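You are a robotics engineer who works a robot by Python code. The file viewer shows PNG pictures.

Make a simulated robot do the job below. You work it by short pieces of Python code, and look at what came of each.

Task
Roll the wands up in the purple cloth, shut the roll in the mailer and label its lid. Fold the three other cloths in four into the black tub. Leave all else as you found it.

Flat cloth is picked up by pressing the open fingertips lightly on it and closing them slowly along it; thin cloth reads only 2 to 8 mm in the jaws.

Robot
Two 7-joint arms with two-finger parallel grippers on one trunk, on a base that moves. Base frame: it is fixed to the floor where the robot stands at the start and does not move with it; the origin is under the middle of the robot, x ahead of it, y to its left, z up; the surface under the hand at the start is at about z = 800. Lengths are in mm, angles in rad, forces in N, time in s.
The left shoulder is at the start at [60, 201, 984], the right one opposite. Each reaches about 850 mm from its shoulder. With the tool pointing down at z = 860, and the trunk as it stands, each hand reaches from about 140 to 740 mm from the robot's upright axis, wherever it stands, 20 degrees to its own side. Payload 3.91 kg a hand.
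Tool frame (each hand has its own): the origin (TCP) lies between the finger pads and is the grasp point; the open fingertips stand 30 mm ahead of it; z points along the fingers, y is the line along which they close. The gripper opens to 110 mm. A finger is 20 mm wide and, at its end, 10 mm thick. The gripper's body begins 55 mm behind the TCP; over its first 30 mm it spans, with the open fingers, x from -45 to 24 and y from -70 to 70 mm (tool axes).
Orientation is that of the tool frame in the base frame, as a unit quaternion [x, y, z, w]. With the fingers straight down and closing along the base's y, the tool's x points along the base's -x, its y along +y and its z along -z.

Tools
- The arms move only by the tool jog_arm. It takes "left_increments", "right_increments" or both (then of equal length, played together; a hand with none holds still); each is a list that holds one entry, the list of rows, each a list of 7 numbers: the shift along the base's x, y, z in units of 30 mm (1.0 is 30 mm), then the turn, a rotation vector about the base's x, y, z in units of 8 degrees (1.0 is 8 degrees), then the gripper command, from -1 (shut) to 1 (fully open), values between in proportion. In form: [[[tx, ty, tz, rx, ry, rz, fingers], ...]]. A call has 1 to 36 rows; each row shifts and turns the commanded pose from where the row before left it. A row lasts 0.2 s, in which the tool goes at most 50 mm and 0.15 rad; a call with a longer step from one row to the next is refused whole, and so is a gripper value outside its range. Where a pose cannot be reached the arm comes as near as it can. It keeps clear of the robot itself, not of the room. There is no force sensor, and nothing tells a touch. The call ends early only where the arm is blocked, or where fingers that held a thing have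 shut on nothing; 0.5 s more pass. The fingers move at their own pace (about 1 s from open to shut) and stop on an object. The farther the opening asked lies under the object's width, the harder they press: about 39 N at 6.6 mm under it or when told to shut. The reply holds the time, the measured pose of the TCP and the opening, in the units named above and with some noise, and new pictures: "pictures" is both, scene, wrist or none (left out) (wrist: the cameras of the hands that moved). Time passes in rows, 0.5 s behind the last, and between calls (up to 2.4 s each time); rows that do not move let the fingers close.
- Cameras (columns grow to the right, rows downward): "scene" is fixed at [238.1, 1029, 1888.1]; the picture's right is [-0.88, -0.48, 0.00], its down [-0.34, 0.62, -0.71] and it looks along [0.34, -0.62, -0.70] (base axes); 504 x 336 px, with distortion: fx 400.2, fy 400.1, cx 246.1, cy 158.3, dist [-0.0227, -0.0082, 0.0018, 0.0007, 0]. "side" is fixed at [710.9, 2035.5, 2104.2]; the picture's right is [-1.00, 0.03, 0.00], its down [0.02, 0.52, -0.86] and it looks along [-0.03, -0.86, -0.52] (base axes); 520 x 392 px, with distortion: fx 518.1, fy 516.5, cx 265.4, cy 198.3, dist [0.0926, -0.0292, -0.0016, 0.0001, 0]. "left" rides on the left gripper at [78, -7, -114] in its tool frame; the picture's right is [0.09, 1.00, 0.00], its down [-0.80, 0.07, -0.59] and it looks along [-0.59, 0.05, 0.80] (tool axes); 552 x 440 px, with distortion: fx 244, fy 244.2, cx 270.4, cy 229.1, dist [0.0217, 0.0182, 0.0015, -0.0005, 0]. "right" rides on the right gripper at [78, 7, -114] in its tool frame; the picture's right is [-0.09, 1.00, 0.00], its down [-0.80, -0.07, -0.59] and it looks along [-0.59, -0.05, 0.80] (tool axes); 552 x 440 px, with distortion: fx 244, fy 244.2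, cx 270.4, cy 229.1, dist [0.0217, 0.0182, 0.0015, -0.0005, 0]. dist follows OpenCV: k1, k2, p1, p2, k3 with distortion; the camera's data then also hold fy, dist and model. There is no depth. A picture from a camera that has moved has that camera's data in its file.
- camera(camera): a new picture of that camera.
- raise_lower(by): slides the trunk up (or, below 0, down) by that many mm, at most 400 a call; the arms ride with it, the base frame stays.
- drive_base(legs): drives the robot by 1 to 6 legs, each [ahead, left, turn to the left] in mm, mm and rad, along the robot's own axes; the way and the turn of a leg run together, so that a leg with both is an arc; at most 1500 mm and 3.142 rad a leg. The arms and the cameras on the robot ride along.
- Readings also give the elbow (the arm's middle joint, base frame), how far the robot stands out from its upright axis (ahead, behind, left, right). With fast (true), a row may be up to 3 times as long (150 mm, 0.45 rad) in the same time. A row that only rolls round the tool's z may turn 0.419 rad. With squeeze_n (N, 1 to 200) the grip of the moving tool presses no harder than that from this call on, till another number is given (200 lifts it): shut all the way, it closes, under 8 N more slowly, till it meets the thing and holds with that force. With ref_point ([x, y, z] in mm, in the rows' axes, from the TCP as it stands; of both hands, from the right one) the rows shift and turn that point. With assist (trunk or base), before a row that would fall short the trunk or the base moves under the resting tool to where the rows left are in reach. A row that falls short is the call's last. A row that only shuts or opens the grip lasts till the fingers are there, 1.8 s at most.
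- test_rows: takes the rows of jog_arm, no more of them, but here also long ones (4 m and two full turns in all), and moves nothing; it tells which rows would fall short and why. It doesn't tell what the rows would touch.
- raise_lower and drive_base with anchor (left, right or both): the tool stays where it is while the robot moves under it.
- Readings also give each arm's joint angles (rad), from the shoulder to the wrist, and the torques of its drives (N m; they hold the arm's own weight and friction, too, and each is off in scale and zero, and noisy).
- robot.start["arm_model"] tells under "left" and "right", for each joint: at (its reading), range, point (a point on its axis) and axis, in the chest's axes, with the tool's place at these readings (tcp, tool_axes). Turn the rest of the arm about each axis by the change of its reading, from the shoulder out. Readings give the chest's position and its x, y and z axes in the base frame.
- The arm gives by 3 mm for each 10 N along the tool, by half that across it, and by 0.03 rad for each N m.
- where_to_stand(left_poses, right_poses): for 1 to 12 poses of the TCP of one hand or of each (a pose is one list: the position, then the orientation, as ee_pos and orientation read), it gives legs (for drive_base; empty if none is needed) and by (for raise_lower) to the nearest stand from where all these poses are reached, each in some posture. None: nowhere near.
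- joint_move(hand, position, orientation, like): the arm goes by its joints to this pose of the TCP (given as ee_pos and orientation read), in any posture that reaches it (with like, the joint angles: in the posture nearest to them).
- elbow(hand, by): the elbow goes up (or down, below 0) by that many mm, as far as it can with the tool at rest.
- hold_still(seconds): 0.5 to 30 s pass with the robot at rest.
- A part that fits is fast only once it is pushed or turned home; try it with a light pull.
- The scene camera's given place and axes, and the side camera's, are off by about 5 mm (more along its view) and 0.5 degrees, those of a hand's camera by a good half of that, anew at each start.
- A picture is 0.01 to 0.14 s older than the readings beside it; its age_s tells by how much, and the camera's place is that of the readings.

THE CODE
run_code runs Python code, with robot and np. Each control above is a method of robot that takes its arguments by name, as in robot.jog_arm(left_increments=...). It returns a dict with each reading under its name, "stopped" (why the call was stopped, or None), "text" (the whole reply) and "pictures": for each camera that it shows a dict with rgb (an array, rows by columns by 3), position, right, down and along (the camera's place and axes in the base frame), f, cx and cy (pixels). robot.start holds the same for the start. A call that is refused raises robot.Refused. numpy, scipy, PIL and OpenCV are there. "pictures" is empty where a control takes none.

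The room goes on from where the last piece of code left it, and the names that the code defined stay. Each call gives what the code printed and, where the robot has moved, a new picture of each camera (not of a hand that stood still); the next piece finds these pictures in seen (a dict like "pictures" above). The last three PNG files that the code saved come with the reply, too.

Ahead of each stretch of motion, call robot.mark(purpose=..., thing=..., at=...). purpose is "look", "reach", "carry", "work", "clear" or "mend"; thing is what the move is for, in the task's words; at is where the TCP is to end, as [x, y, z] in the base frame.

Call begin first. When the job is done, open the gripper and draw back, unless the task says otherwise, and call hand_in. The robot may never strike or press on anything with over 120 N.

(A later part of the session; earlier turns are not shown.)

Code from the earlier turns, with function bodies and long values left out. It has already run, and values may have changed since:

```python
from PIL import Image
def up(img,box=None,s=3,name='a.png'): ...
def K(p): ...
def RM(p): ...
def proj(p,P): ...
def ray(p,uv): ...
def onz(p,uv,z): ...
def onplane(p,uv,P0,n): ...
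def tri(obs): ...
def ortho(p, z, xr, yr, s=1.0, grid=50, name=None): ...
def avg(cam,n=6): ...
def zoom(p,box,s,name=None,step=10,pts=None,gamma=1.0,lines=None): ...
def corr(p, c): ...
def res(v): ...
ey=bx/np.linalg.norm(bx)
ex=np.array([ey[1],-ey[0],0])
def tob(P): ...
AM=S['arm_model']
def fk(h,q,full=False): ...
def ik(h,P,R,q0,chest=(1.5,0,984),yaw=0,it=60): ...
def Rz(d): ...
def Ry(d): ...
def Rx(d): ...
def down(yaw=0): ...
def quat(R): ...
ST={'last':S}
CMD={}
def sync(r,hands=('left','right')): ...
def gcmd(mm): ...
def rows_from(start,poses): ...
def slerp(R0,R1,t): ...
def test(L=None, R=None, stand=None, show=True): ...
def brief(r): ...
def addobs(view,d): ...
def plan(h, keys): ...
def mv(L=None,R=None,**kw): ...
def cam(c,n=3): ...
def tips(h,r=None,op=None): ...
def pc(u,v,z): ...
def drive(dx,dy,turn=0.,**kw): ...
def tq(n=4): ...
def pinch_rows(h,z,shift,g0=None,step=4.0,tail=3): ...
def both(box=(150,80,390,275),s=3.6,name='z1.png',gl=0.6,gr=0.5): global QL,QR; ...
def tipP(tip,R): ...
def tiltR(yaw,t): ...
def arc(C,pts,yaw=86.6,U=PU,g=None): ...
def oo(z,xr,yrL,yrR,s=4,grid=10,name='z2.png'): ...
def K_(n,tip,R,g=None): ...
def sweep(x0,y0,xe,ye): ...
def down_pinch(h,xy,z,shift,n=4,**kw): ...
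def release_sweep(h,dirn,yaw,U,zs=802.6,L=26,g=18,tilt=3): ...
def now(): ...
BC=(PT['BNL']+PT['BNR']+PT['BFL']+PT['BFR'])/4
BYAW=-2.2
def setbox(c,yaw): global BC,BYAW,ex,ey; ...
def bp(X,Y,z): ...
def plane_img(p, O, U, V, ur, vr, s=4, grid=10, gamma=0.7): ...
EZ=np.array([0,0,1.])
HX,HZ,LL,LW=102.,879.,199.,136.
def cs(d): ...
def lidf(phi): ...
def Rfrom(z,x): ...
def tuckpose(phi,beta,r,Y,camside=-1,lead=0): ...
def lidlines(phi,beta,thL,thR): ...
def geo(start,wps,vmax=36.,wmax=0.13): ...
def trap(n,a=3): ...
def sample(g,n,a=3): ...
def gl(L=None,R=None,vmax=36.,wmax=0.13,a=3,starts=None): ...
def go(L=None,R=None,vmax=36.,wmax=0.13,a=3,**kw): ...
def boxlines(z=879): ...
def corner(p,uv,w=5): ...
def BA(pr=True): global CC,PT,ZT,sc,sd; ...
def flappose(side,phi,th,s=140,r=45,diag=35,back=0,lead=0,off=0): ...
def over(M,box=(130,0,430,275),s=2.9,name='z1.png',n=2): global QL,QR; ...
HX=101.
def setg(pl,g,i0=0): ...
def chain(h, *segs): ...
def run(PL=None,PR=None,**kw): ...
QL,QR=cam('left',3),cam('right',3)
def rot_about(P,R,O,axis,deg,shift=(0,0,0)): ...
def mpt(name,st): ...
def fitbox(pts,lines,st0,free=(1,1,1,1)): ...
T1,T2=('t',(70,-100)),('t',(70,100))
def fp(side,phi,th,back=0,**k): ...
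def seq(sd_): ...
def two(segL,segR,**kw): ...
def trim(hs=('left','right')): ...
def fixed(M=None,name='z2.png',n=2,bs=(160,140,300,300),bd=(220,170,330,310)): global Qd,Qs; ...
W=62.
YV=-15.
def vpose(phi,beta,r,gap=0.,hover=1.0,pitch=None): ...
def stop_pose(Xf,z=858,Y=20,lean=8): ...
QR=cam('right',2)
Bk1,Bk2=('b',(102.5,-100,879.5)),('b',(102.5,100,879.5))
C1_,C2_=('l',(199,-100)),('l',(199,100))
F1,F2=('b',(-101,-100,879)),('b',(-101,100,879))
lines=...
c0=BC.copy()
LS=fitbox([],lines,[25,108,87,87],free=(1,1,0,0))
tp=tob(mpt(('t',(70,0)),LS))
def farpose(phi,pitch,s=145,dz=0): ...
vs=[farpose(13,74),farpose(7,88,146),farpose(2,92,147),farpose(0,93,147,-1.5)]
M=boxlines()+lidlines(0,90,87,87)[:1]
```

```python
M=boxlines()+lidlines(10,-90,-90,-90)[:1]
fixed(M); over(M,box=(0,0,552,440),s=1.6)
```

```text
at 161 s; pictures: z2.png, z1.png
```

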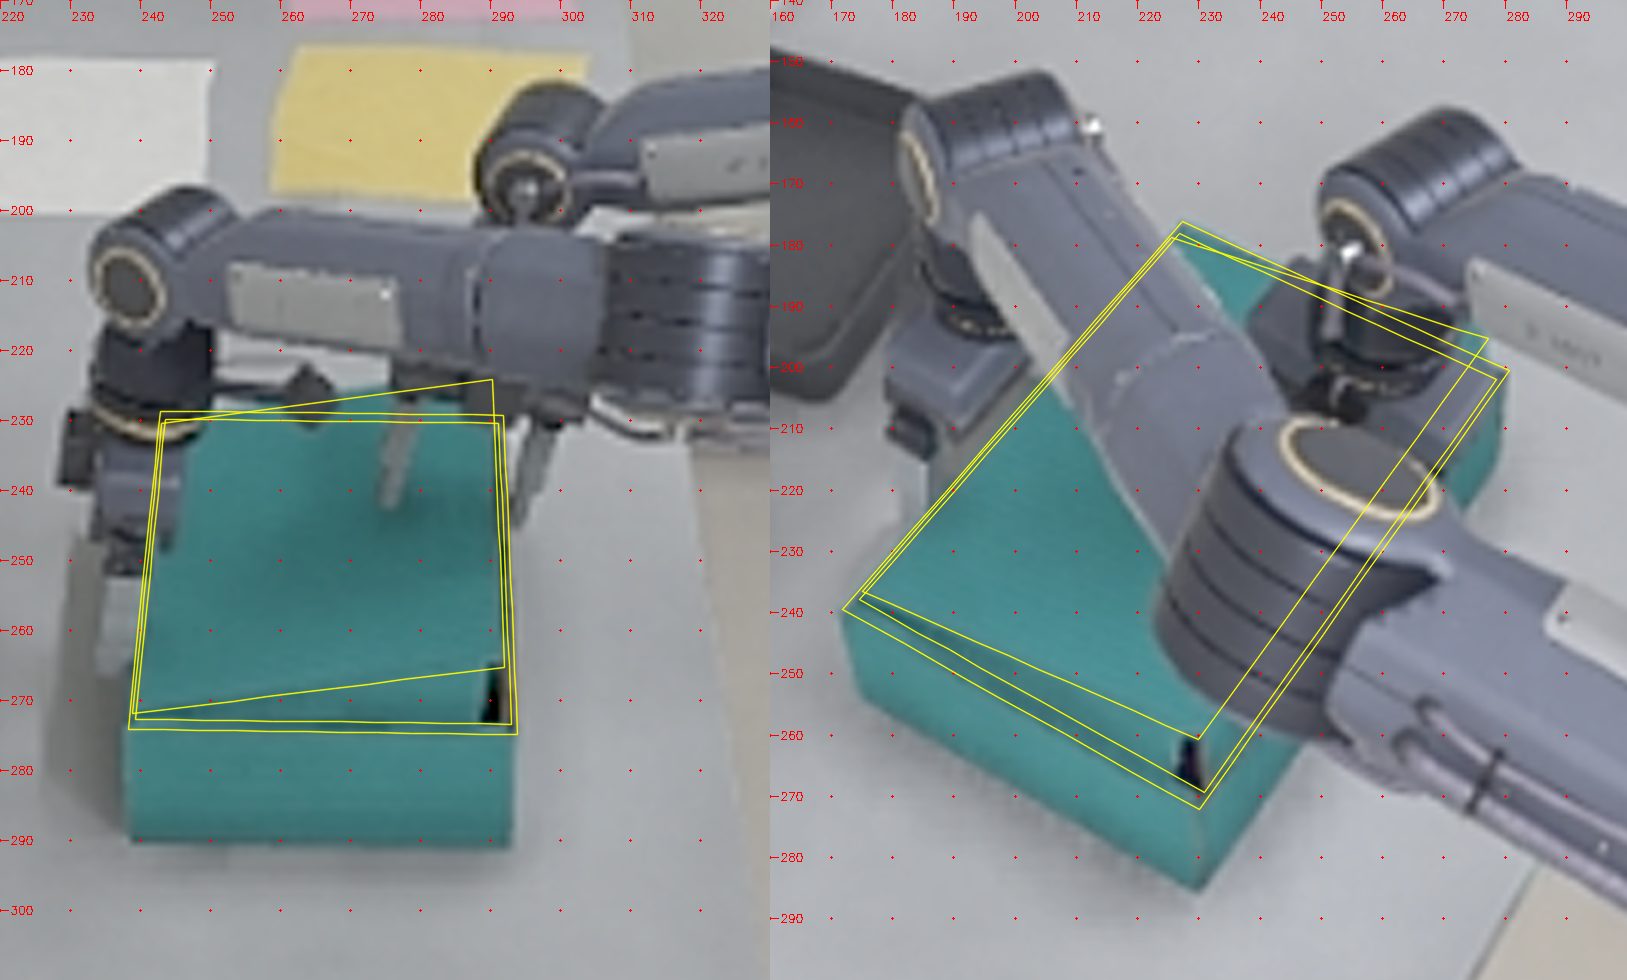

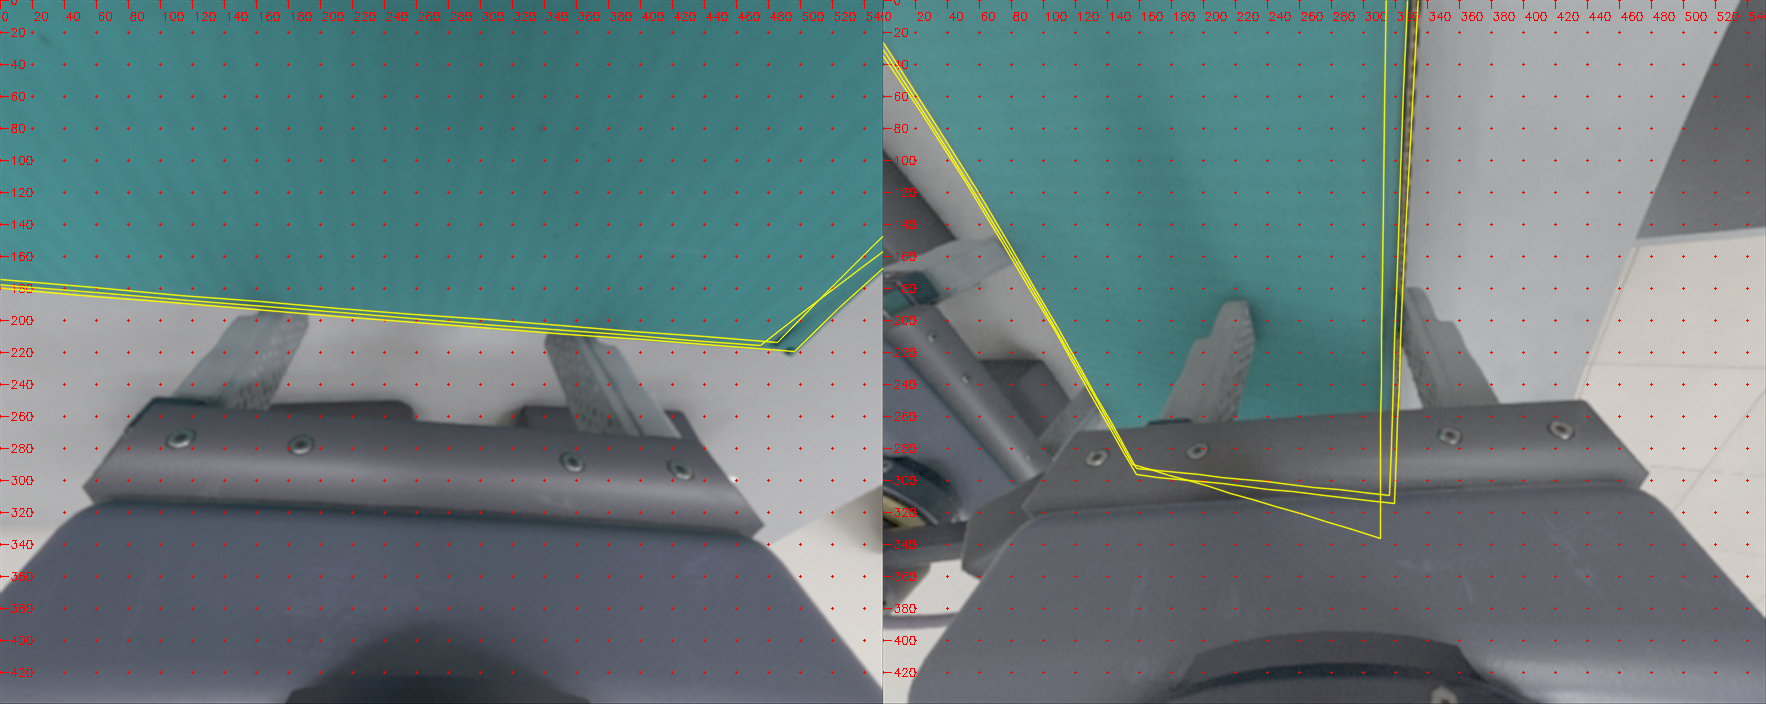

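```python
W1=[farpose(6,86,147),farpose(2,91,149),farpose(0,92,150,-1.0)]
for w in W1: print(w[0].round(1))
robot.mark(purpose='work',thing='mailer lid',at=[float(x) for x in W1[-1][0]])
PR=chain('right',dict(w=W1,vmax=6,wmax=0.06))
print(len(PR))
r=run(None,PR)
M=boxlines()
fixed(M); over(M,box=(0,0,552,440),s=1.6)
```

```text
[565.3 378.1 923.6]
[565.  378.1 916.2]
[564.4 378.1 910.6]
8
t 163.0 stopped: None
left [755.5, 401.6, 887.3] err [-0.2  0.1 -0.1] rot err [ 0.1 -0.  -0.1] open 99.2 q [-0.079, 1.428, 0.653, 0.689, 2.04, -1.239, -2.576] tq [-5.75, -21.44, 2.93, -3.59, -0.01, 0.05, -0.03] elb [474.0, 576.0, 1158.0]
right [564.6, 378.0, 911.8] err [ 0.2 -0.1  1.2] rot err [ 0.1 -0.5  0. ] open 61.9 q [-1.127, 1.536, -1.358, 1.529, -1.962, -1.262, 1.328] tq [-2.75, -13.37, -4.26, -0.41, -0.15, -0.63, 0.02] elb [285.0, 464.0, 1220.0]
base [76.8, 381.5, -0.0] chest [83.4, 383.3, 1103.7]
at 163 s; pictures: scene, right, side, z2.png, z1.png
```

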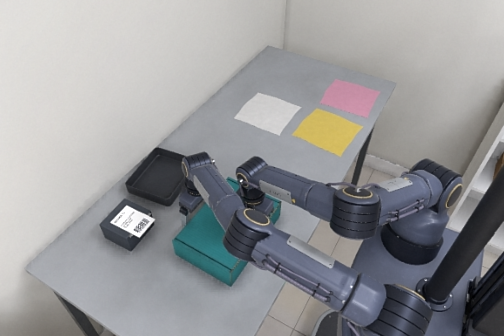

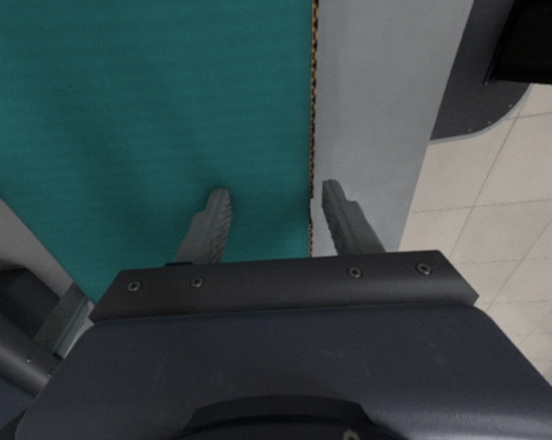

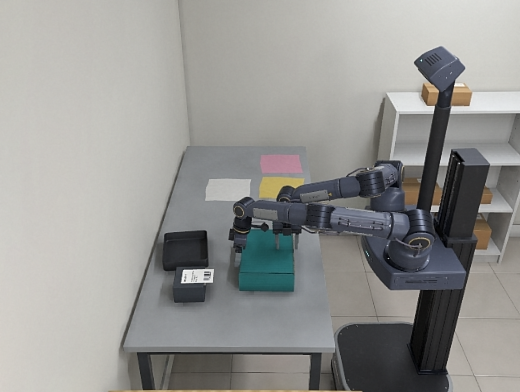

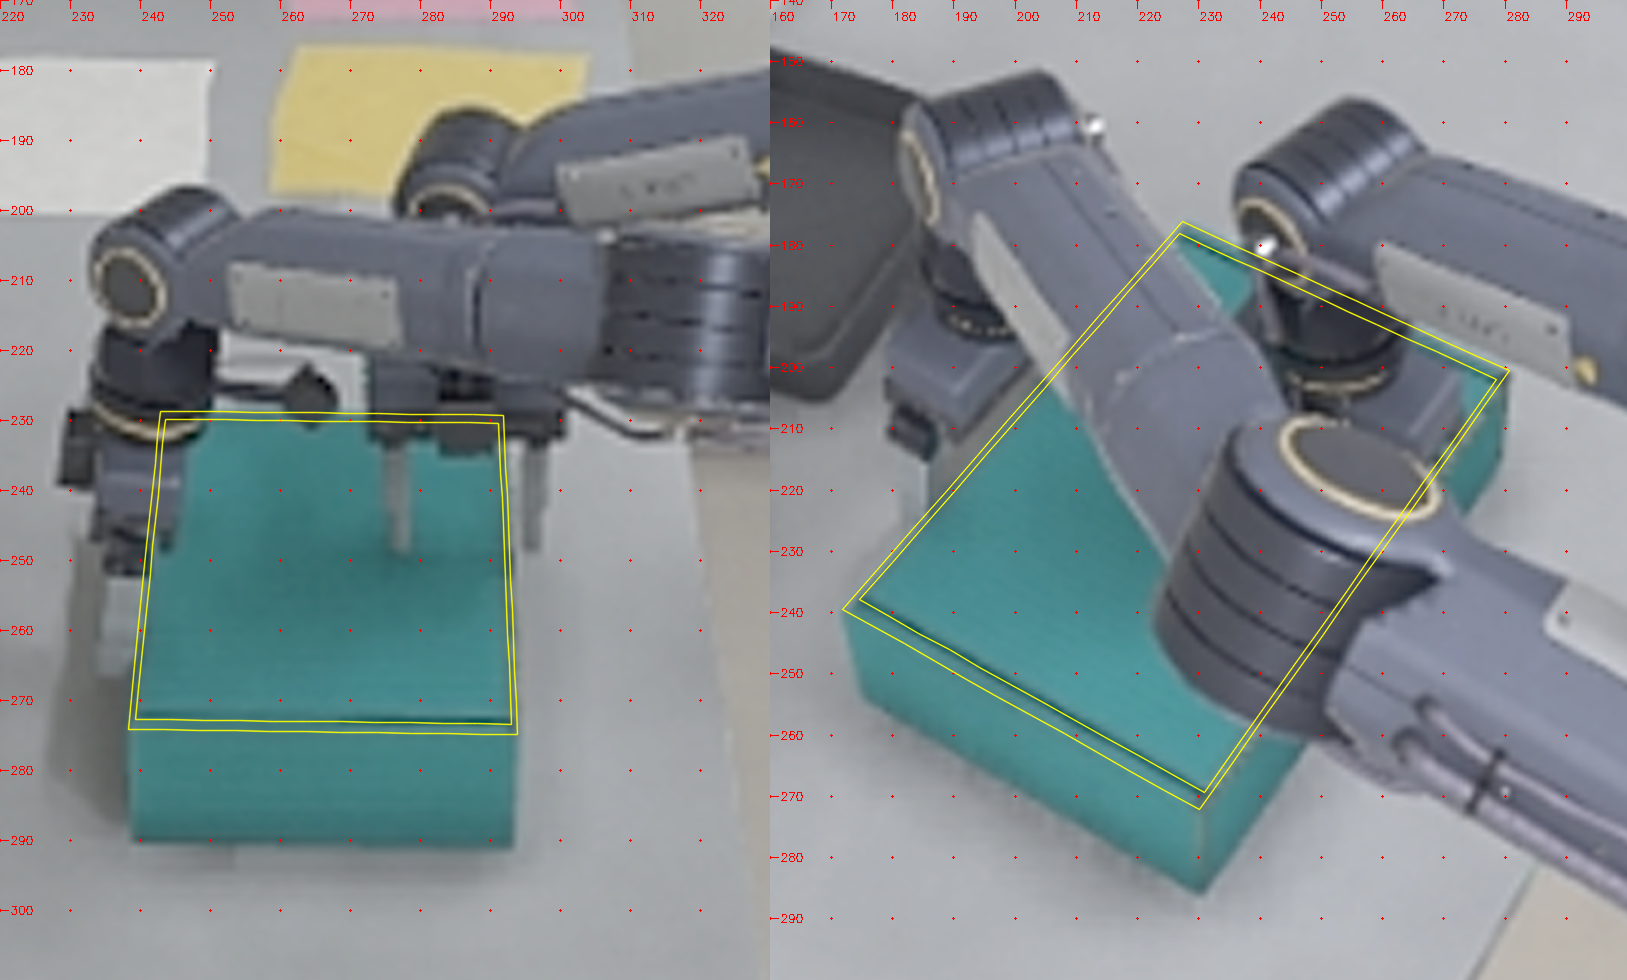

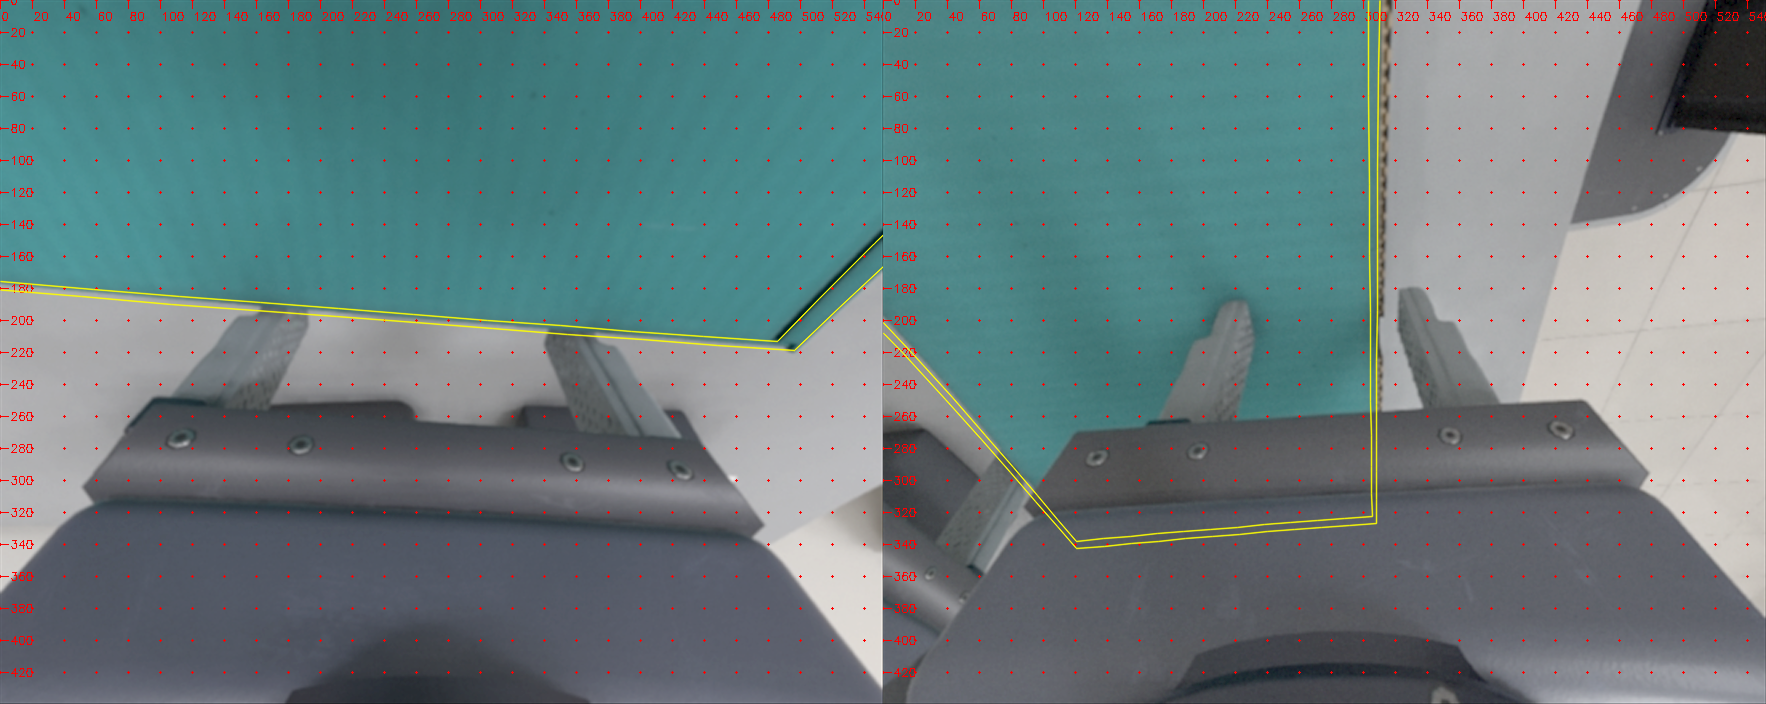

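```python
robot.mark(purpose='work',thing='mailer lid',at=[564.4,378.1,908.3])
P,R,g=CMD['right']
r=mv(R=[(2,P+[0,0,-2.3],None,None)])
QR=cam('right'); Qd=cam('side'); Qs=cam('scene')
Image.fromarray(np.hstack([zoom(QR,(250,0,380,270),3.6,gamma=0.6),zoom(Qd,(230,220,305,295),972/75,gamma=0.7)])).save('z1.png')
```

```text
t 163.9 stopped: None
left [755.4, 401.5, 887.3] err [-0.3  0.  -0.1] rot err [ 0.1 -0.  -0.1] open 99.2 q [-0.079, 1.428, 0.653, 0.689, 2.04, -1.239, -2.576] tq [-5.82, -21.78, 2.73, -3.32, -0.03, 0.09, 0.0] elb [474.0, 576.0, 1158.0]
right [564.4, 378.0, 908.9] err [-0.  -0.1  0.6] rot err [ 0.1 -0.4  0. ] open 61.7 q [-1.126, 1.539, -1.353, 1.529, -1.958, -1.258, 1.326] tq [-2.64, -13.73, -4.41, -1.41, 0.08, -0.42, 0.08] elb [286.0, 464.0, 1218.0]
base [76.8, 381.5, -0.0] chest [83.2, 383.3, 1103.7]
at 164 s; pictures: scene, right, side, z1.png
```

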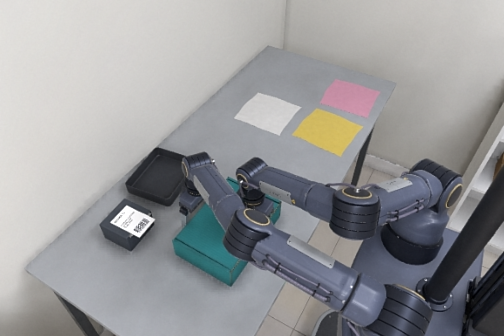

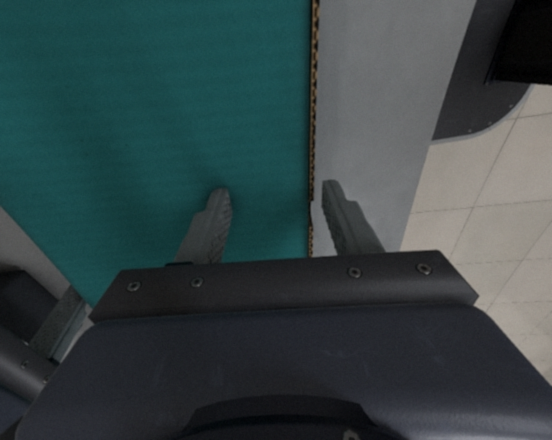

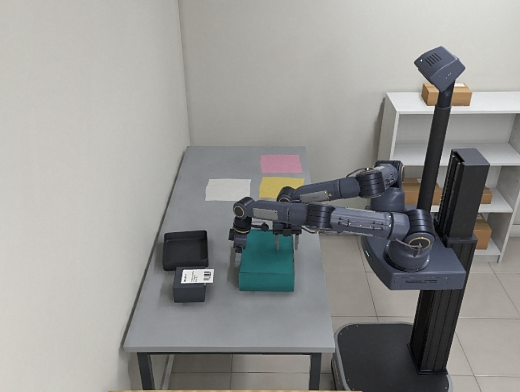

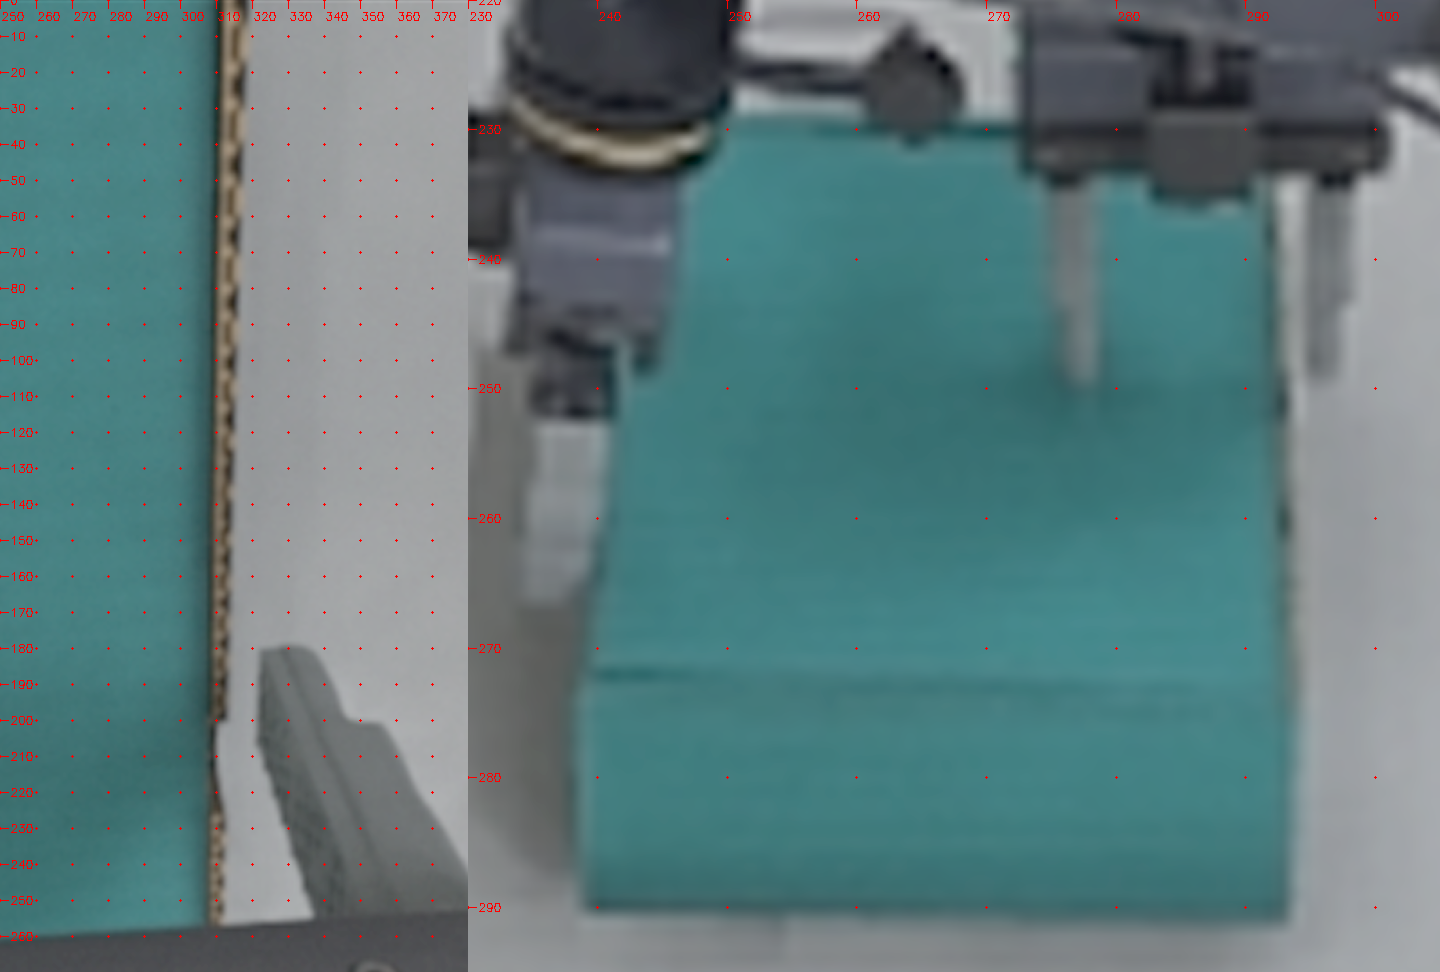

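```python
robot.mark(purpose='work',thing='mailer lid',at=[564.4,378.1,905.3])
P,R,g=CMD['right']
r=mv(R=[(2,P+[0,0,-3.0],None,None)])
QR=cam('right'); Qd=cam('side'); Qs=cam('scene')
Image.fromarray(np.hstack([zoom(QR,(250,0,380,270),3.6,gamma=0.6),zoom(Qd,(230,220,305,295),972/75,gamma=0.7)])).save('z1.png')
```

```text
t 164.8 stopped: None
left [755.3, 401.7, 887.4] err [-0.4  0.2  0. ] rot err [ 0.1 -0.  -0.1] open 99.2 q [-0.079, 1.429, 0.653, 0.688, 2.04, -1.239, -2.578] tq [-6.05, -21.55, 2.92, -3.46, -0.01, -0.02, -0.03] elb [474.0, 576.0, 1158.0]
right [564.2, 378.0, 908.2] err [-0.2 -0.1  2.9] rot err [ 0.  -0.8 -0. ] open 61.6 q [-1.127, 1.541, -1.351, 1.534, -1.953, -1.25, 1.325] tq [-2.13, -12.19, -3.23, -0.11, -0.08, -0.36, -0.01] elb [285.0, 464.0, 1218.0]
base [76.8, 381.5, -0.0] chest [82.8, 383.4, 1103.8]
at 165 s; pictures: scene, side, z1.png
```

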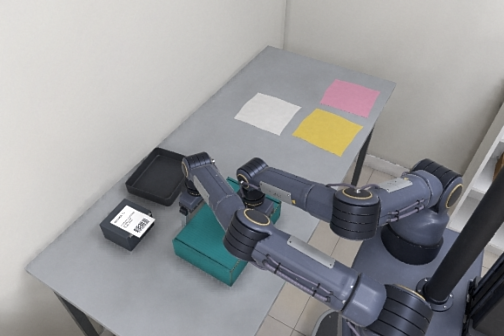

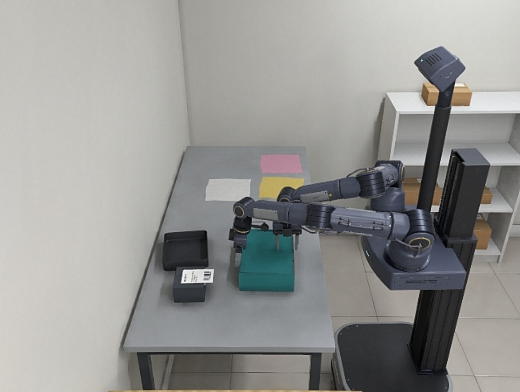

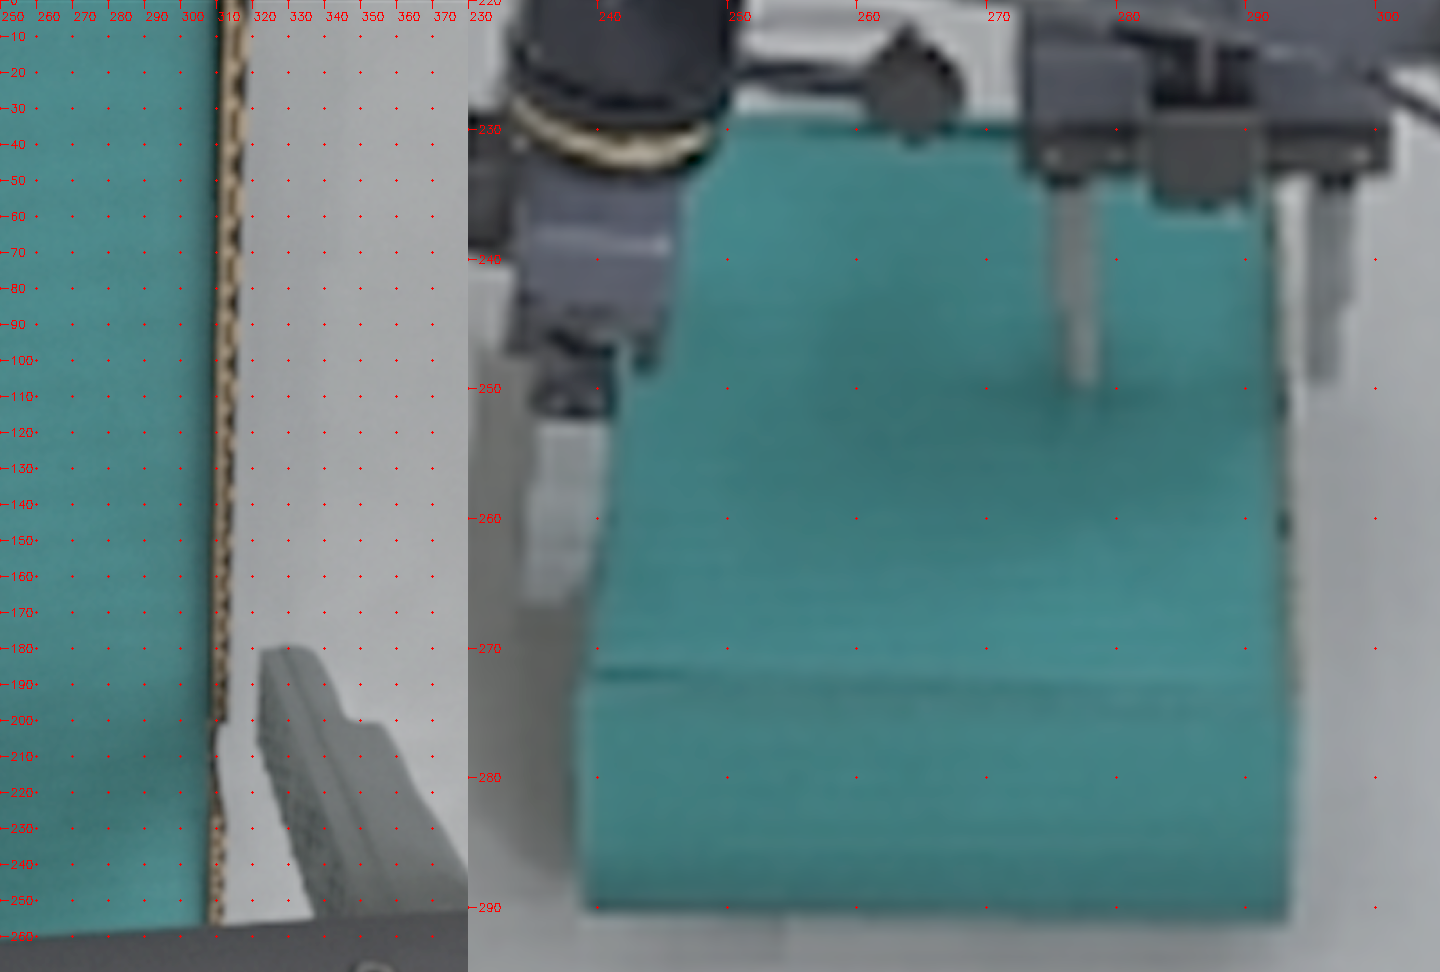

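```python
CH=np.array([83.,383.3,1103.7])
def Lg(psi,p,side=1):
    R0=Rfrom([1,0,0],[0,side,0]); return Ry(p)@Rz(psi)@R0
print(Lg(-28,18).round(2))
def sols(h,P,R,n=80,chest=CH,seed=0):
    rs=np.random.RandomState(seed); rg=np.array(AM[h]['range']); out=[]
    for i in range(n):
        q0=rs.uniform(rg[:,0],rg[:,1]); q,ep,er=ik(h,P,R,q0,chest=chest)
        if ep<1 and er<0.5:
            el=fk(h,q,True)[2][3]+chest; mg=np.minimum(q-rg[:,0],rg[:,1]-q).min()
            out.append((q,el,mg))
    return out
def show(S,k=14):
    S=sorted(S,key=lambda s:(s[0][5]>0,s[1][1]))
    for s in S[::max(1,len(S)//k)]: print(s[0].round(2),s[1].round(0),round(s[2],2))
for side in(1,-1):
    R=Lg(-28,18,side)
    print('side',side,'grasp'); show(sols('left',tipP([866,535,877],R),R))
    print('lay'); show(sols('left',tipP([552,395,900],R),R))
print('right wait'); show(sols('right',[620,320,1000],down(87)))
```

```text
[[ 0.45  0.31  0.84]
 [ 0.88  0.   -0.47]
 [-0.15  0.95 -0.27]]
side 1 grasp
[-0.32  1.96 -1.76  1.1  -0.03 -1.17 -0.01] [ 439.  449. 1018.] 0.1
[-0.31  1.71 -1.32  1.1  -0.34 -1.12 -0.3 ] [ 460.  473. 1097.] 0.35
[-0.13  1.41 -0.7   1.1  -0.74 -0.92 -0.68] [ 472.  563. 1170.] 0.65
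[ 0.07  1.31 -0.27  1.1  -0.97 -0.74 -0.89] [ 467.  637. 1179.] 0.75
[ 0.73  2.    1.84  1.1   1.26 -0.46  1.18] [371. 730. 902.] 0.06
[ 0.73  1.68  1.28  1.1   1.69 -0.12  1.3 ] [393. 782. 993.] 0.38
[ 0.68  1.58  1.08  1.1  -2.81 -0.03 -0.29] [ 404.  785. 1030.] 0.05
[ 0.69  1.6   1.12  1.1   2.47 -0.03  0.67] [ 401.  785. 1021.] 0.39
[ 0.2   1.29 -0.03  1.1   2.05  0.63  2.14] [ 460.  677. 1171.] 0.77
[0.59 1.45 0.81 1.1  1.57 0.18 1.87] [ 420.  775. 1078.] 0.61
[0.68 1.57 1.07 1.1  0.55 0.03 2.64] [ 404.  784. 1032.] 0.36
[ 0.7   1.61  1.16  1.1  -1.03  0.05 -2.15] [ 400.  785. 1016.] 0.45
[0.68 1.58 1.09 1.1  0.22 0.03 2.95] [ 404.  785. 1029.] 0.05
[ 0.7   1.6   1.13  1.1  -0.78  0.04 -2.37] [ 401.  785. 1020.] 0.46
[ 0.69  1.59  1.1   1.1  -0.17  0.03 -2.95] [ 403.  785. 1026.] 0.05
lay
[-1.36  2.01 -1.06  2.3   0.23 -1.45 -0.18] [ 204.  254. 1072.] 0.05
[-1.36  2.01 -1.06  2.3   0.23 -1.45 -0.18] [ 204.  254. 1072.] 0.05
[-0.93  1.46 -0.73  2.3   0.01 -1.55 -0.93] [ 342.  345. 1231.] 0.35
[-0.77  1.34 -0.59  2.3  -0.05 -1.54 -1.14] [ 377.  395. 1255.] 0.35
[-0.47  1.2  -0.32  2.3  -0.16 -1.51 -1.49] [ 421.  491. 1269.] 0.35
[-0.42  1.18 -0.27  2.3  -0.17 -1.5  -1.54] [ 427.  509. 1268.] 0.35
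[-0.24  1.15 -0.11  2.3  -0.22 -1.46 -1.72] [ 441.  563. 1258.] 0.35
[ 0.02  1.16  0.13  2.3  -0.27 -1.4  -1.97] [ 451.  636. 1231.] 0.35
[ 1.12  2.01  1.06  2.3  -0.17 -0.97  2.7 ] [276. 794. 875.] 0.05
[ 1.1   1.99  1.05  2.3  -0.17 -0.97  2.74] [281. 797. 881.] 0.07
[ 1.1   1.98  1.05  2.3  -0.18 -0.97  2.75] [283. 798. 883.] 0.08
[ 0.75  1.52  0.78  2.3  -0.31 -1.13 -2.84] [ 390.  806. 1042.] 0.16
[ 0.79  1.57  0.82  2.3  -0.3  -1.11 -2.91] [ 380.  811. 1023.] 0.09
[ 1.01  1.84  0.99  2.3  -0.23 -1.01  2.95] [315. 812. 924.] 0.05
[ 1.01  1.84  0.99  2.3  -0.23 -1.01  2.95] [315. 812. 925.] 0.05
[0.54 1.35 0.6  2.3  2.81 1.22 0.6 ] [ 424.  770. 1115.] 0.05
[0.54 1.35 0.61 2.3  2.81 1.22 0.6 ] [ 424.  770. 1114.] 0.05
[0.55 1.36 0.61 2.3  2.81 1.22 0.59] [ 424.  771. 1113.] 0.05
side -1 grasp
[-0.33  1.8  -1.49  1.1  -0.22 -1.15  2.95] [ 453.  458. 1067.] 0.05
[-0.3   1.67 -1.26  1.1  -0.38 -1.11  2.8 ] [ 463.  479. 1106.] 0.2
[-0.24  1.54 -1.01  1.1  -0.55 -1.03  2.64] [ 470.  513. 1142.] 0.36
[-0.13  1.41 -0.7   1.1  -0.74 -0.92  2.46] [ 472.  563. 1169.] 0.54
[ 0.06  1.31 -0.3   1.1  -0.96 -0.75  2.26] [ 468.  632. 1179.] 0.74
[ 0.25  1.29  0.08  1.1  -1.15 -0.57  2.1 ] [ 456.  693. 1164.] 0.77
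[ 0.43  1.34  0.43  1.1  -1.33 -0.39  1.96] [ 440.  740. 1131.] 0.72
[ 0.68  1.57  1.07  1.1  -2.61 -0.03  2.65] [ 404.  785. 1031.] 0.25
[-0.23  1.53 -0.98  1.1   2.57  1.02 -0.52] [ 470.  517. 1145.] 0.29
[ 0.34  1.3   0.25  1.1   1.91  0.49 -1.11] [ 449.  717. 1151.] 0.75
[ 0.5   1.38  0.59  1.1   1.72  0.31 -1.23] [ 432.  757. 1111.] 0.68
[ 0.66  1.54  1.01  1.1   1.14  0.06 -1.04] [ 408.  784. 1042.] 0.52
[ 0.68  1.57  1.07  1.1   0.45  0.03 -0.41] [ 404.  785. 1031.] 0.49
[ 0.68  1.58  1.09  1.1   0.19  0.03 -0.16] [ 404.  785. 1029.] 0.48
[ 0.69  1.59  1.1   1.1  -0.16  0.03  0.18] [ 403.  785. 1026.] 0.47
[ 0.69  1.6   1.12  1.1  -0.58  0.03  0.58] [ 402.  785. 1023.] 0.46
lay
[-1.36  2.   -1.06  2.3   0.23 -1.45  2.95] [ 205.  254. 1074.] 0.05
[-1.12  1.66 -0.89  2.3   0.11 -1.53  2.51] [ 287.  289. 1179.] 0.35
[-0.89  1.43 -0.69  2.3  -0.   -1.55  2.15] [ 352.  357. 1239.] 0.35
[-0.27  1.16 -0.14  2.3  -0.21 -1.47  1.45] [ 439.  553. 1261.] 0.35
[-0.19  1.15 -0.06  2.3  -0.23 -1.45  1.37] [ 444.  577. 1254.] 0.35
[ 0.35  1.25  0.43  2.3  -0.32 -1.29  0.83] [ 442.  725. 1168.] 0.35
[ 0.53  1.35  0.6   2.3  -0.33 -1.23  0.61] [ 426.  767. 1118.] 0.35
[ 1.12  2.01  1.06  2.3  -0.17 -0.97 -0.44] [276. 794. 875.] 0.05
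[ 1.12  2.01  1.06  2.3  -0.17 -0.97 -0.44] [276. 794. 875.] 0.05
[ 1.07  1.94  1.03  2.3  -0.19 -0.98 -0.33] [293. 803. 895.] 0.12
[ 0.86  1.65  0.88  2.3  -0.29 -1.08  0.1 ] [360. 816. 991.] 0.35
[ 0.54  1.35  0.6   2.3   2.81  1.22 -2.54] [ 424.  769. 1115.] 0.05
[ 0.54  1.35  0.6   2.3   2.81  1.22 -2.54] [ 424.  770. 1114.] 0.05
[ 0.54  1.35  0.6   2.3   2.81  1.22 -2.55] [ 424.  770. 1114.] 0.05
right wait
[ 0.29  1.27  1.32  1.35  1.73 -1.7   2.62] [ 451.   61. 1166.] 0.31
[ 0.21  1.09  1.03  1.35  1.98 -1.49  2.56] [ 435.   70. 1229.] 0.45
[ 0.14  1.01  0.85  1.35  2.12 -1.39  2.5 ] [ 425.   83. 1260.] 0.5
[-0.09  0.87  0.4   1.35  2.46 -1.21  2.33] [ 399.  130. 1317.] 0.4
[-0.3   0.84  0.04  1.35  2.74 -1.11  2.17] [ 381.  175. 1343.] 0.13
[ 2.2  -1.24  1.88  1.35 -2.32 -1.27  1.4 ] [ 329.  386. 1297.] 0.05
[ 2.18 -1.33  1.74  1.35 -2.18 -1.35  1.33] [ 328.  408. 1272.] 0.07
[ 2.17 -1.42  1.62  1.35 -2.06 -1.43  1.28] [ 329.  424. 1248.] 0.05
[-0.92  1.73 -1.96  1.35 -1.65 -1.77  1.18] [ 343.  450. 1144.] 0.24
[ 0.31  1.34  1.42  1.35 -1.5   1.77 -0.52] [ 455.   63. 1142.] 0.23
[-0.04  0.89  0.49  1.35 -0.75  1.23 -0.77] [ 404.  120. 1308.] 0.77
[-0.38  0.84 -0.08  1.35 -0.3   1.09 -1.04] [ 374.  192. 1349.] 0.91
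[-0.8   1.01 -0.85  1.35  0.39  1.11 -1.49] [ 340.  313. 1344.] 0.9
[ 2.2  -1.23  1.88  1.35  0.81  1.27 -1.74] [ 329.  385. 1298.] 0.05
[ 2.17 -1.42  1.62  1.35  1.08  1.43 -1.86] [ 329.  424. 1248.] 0.05
at 165 s; pictures: none, as the robot has not moved
```

```python
qR=np.array(ST['last']['right_joint angles']); qL=np.array(ST['last']['left_joint angles'])
def jpath(h,qa,qb,n=9,chest=CH):
    Pa=fk(h,qa)[0]; Pb=fk(h,qb)[0]
    for t in np.linspace(0,1,n):
        P,R,pts,_=fk(h,qa+(qb-qa)*t,True); d=Pb-Pa; s=np.clip((P-Pa)@d/(d@d),0,1)
        print(round(t,2),(P+chest).round(0),'z',R[:,2].round(2),'x',R[:,0].round(2),'elb',(pts[3]+chest).round(0),'wr',(pts[5]+chest).round(0),'dev',np.linalg.norm(P-Pa-d*s).round(0))
qa,_,_=ik('right',[560,340,975],down(87),qR,chest=CH); print(qa.round(2))
qb,_,_=ik('right',[620,320,1000],down(87),[-0.04,0.89,0.49,1.35,-0.75,1.23,-0.77],chest=CH); print(qb.round(2))
jpath('right',qa,qb)
R=Lg(-28,18); Pp=tipP(np.array([866,535,877])-R[:,2]*60,R); print(Pp)
PL,RL,_=CMD['left']
W=[(PL-ex*53,RL,100),(PL-ex*45+[0,0,45],RL,70),(np.array([760,520,975]),slerp(RL,R,.5),45),(Pp+[-5,5,25],R,32),(Pp,R,32)]
pl,_=gl(L=W); run(pl,None,dry=True)
```

```text
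[-1.15  1.42 -1.46  1.6  -2.05 -1.32  1.25]
[-0.04  0.89  0.49  1.35 -0.75  1.24 -0.77]
0.0 [560. 340. 975.] z [ 0. -0. -1.] x [-0.05 -1.    0.  ] elb [ 279.  450. 1257.] wr [ 560.  340. 1180.] dev 0.0
0.12 [613. 365. 926.] z [ 0.17  0.18 -0.97] x [ 0.12 -0.98 -0.16] elb [ 317.  419. 1269.] wr [ 578.  328. 1124.] dev 74.0
0.25 [659. 385. 900.] z [ 0.36  0.29 -0.89] x [ 0.19 -0.95 -0.23] elb [ 350.  383. 1279.] wr [ 586.  326. 1083.] dev 124.0
0.38 [697. 390. 894.] z [ 0.52  0.28 -0.8 ] x [ 0.17 -0.96 -0.23] elb [ 377.  342. 1286.] wr [ 590.  332. 1058.] dev 149.0
0.5 [721. 377. 897.] z [ 0.62  0.18 -0.76] x [ 0.06 -0.98 -0.18] elb [ 397.  298. 1292.] wr [ 594.  340. 1054.] dev 155.0
0.62 [724. 355. 905.] z [ 0.61  0.04 -0.8 ] x [-0.09 -0.99 -0.11] elb [ 410.  252. 1297.] wr [ 600.  347. 1068.] dev 145.0
0.75 [705. 335. 920.] z [ 0.47 -0.06 -0.88] x [-0.18 -0.98 -0.03] elb [ 415.  207. 1301.] wr [ 608.  348. 1101.] dev 117.0
0.88 [668. 325. 950.] z [ 0.26 -0.07 -0.96] x [-0.18 -0.98  0.03] elb [ 413.  162. 1304.] wr [ 616.  340. 1147.] dev 70.0
1.0 [ 620.  320. 1000.] z [ 0.  0. -1.] x [-0.05 -1.   -0.  ] elb [ 404.  120. 1308.] wr [ 620.  320. 1205.] dev 0.0
[790.42402444 577.25244065 901.55612302]
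left rows 23 max step 34.2 0.126
left hand would fall short: row 4, 5 (row 4: the arm would meet the other arm; short by 4.0 mm and 0.0 rad; another posture of the arm reaches the last pose; with assist the robot looks for a place from which the rows are in reach)
at 165 s; pictures: scene, side
```

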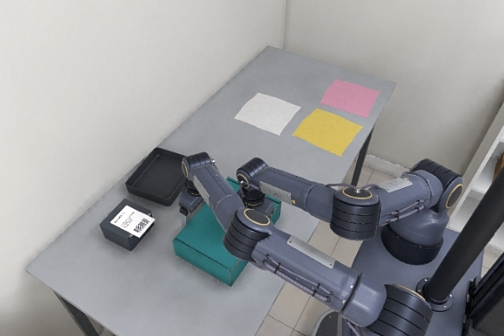

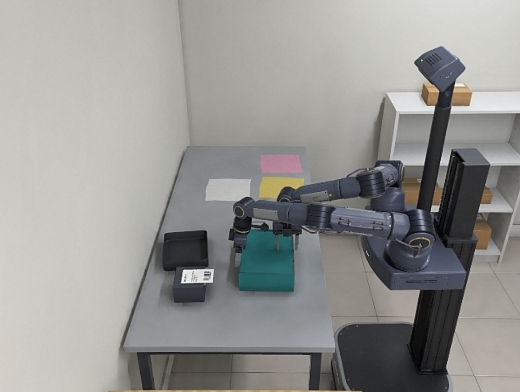

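```python
def boxpts(xr,yr,zr,d=10):
    g=[np.linspace(a,b,max(2,int(abs(b-a)/d)+1)) for a,b in(xr,yr,zr)]
    return np.stack(np.meshgrid(*g,indexing='ij'),-1).reshape(-1,3)
def handpts(h,op):
    o=op/2; parts={}
    parts['tip']=np.vstack([boxpts((-10,10),(s*o,s*(o+10)),(10,30),5) for s in(1,-1)])
    parts['finger']=np.vstack([boxpts((-10,10),(s*o,s*(o+18)),(-55,10),6) for s in(1,-1)])
    parts['body']=np.vstack([boxpts((-45,24),(-70,70),(-85,-55),8),boxpts((-45,35),(-58,58),(-140,-85),12)])
    a=np.linspace(0,2*np.pi,16,endpoint=False)
    parts['wrist']=np.vstack([np.c_[r*np.cos(a),r*np.sin(a),np.full(16,z)] for z,r in[(-140,45),(-160,45),(-180,55),(-205,62),(-235,55)]])
    parts['cam']=boxpts((55,108),(-28,28),(-148,-95),12)
    return parts
def sdbox(P,c,yaw,hx,hy,top):
    Q=(P-np.array([c[0],c[1],0]))@Rz(yaw); d=np.c_[np.abs(Q[:,0])-hx,np.abs(Q[:,1])-hy,P[:,2]-top]
    return np.linalg.norm(np.maximum(d,0),axis=1)+np.minimum(d.max(1),0)
OBS={'printer':((950,538),0,72,62,880),'tub':((977,297),4,92,104,846),'table':((760,40),-2,350,780,800),'wall':((1620,0),-2,500,3000,3000)}
def clear(h,poses,box=None,obs=None,verbose=True):
    O=dict(obs or OBS); O['mailer']=(box if box is not None else BC[:2],BYAW,102.5,149,879); res={}
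    for i,(P,R,g) in enumerate(poses):
        for pn,pp in handpts(h,g).items():
            Wp=P+pp@R.T
            for on,o in O.items():
                d=sdbox(Wp,*o).min()
                if d<res.get((on,pn),(1e9,))[0]: res[(on,pn)]=(round(float(d),1),i)
    if verbose: print(h,{k:v for k,v in res.items() if v[0]<30})
    return res
Rg=Lg(-28,18); Pp=tipP(np.array([866,535,877])-Rg[:,2]*55,Rg)
PL,RL,_=CMD['left']; PRr,RR_,_=CMD['right']
DR=53
segA=dict(w=[(PL-ex*DR,RL,100)],vmax=14)
segB=dict(w=[(PL-ex*(DR-8)+[0,4,45],RL,100),(np.array([745,490,965]),slerp(RL,Rg,.42),60),(Pp+[-8,0,32],slerp(RL,Rg,.9),36),(Pp,Rg,34)],vmax=30)
pl=chain('left',segA,segB); nA=len(chain('left',segA))
pr=chain('right',dict(w=[(PRr+[-8,0,22],RR_,62),(PRr+[-45,-15,60],down(87),40),(np.array([520,310,1005]),down(87),20)],vmax=26))
print(nA,len(pl),len(pr))
clear('left',pl[nA:],box=(BC-ex*DR)[:2]); 
run(pl,pr,dry=True)
```

```text
7 28 9
left {('mailer', 'tip'): (0.8, 0), ('mailer', 'finger'): (1.9, 0), ('mailer', 'body'): (19.7, 18)}
left rows 28 max step 24.2 0.126
right rows 28 max step 24.5 0.014
every row is in reach
at 165 s; pictures: scene, side
```

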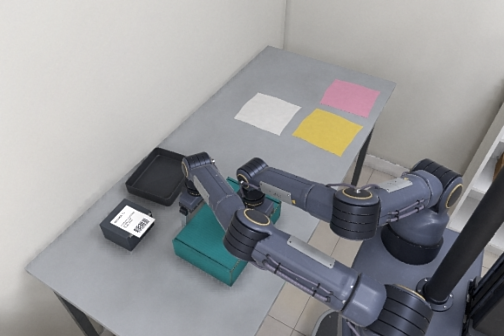

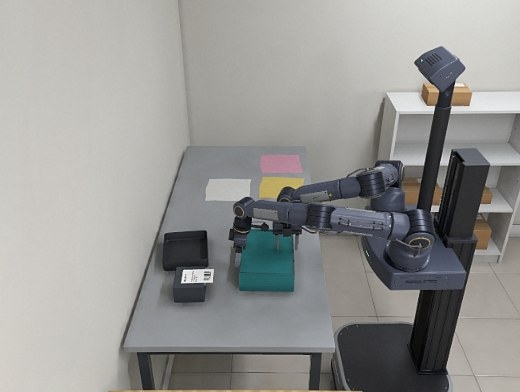

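```python
pl=chain('left',(1,None),segA)
robot.mark(purpose='carry',thing='mailer',at=[float(x) for x in pl[-1][0]])
r=run(pl,pr)
setbox((BC-ex*DR)[:2],BYAW)
M=boxlines()
fixed(M,bd=(230,190,330,310),bs=(170,160,310,310)); over(M,box=(0,0,552,440),s=1.6)
```

```text
t 167.2 stopped: None
left [702.8, 404.6, 887.5] err [0.  0.1 0.1] rot err [ 0. -0. -0.] open 99.2 q [-0.003, 1.286, 0.637, 1.061, 2.004, -1.136, -2.372] tq [-5.4, -19.3, 3.77, -2.99, -0.04, -0.07, -0.03] elb [465.0, 616.0, 1194.0]
right [519.9, 310.5, 1005.3] err [-0.1  0.5  0.3] rot err [-0.2  0.   0.2] open 19.6 q [-1.243, 1.332, -1.541, 1.77, -2.112, -1.326, 1.155] tq [-2.86, -11.7, -5.55, -2.95, 0.12, -0.1, 0.05] elb [246.0, 446.0, 1286.0]
base [76.8, 381.5, -0.0] chest [83.2, 383.2, 1104.4]
at 167 s; pictures: scene, right, left, side, z2.png, z1.png
```

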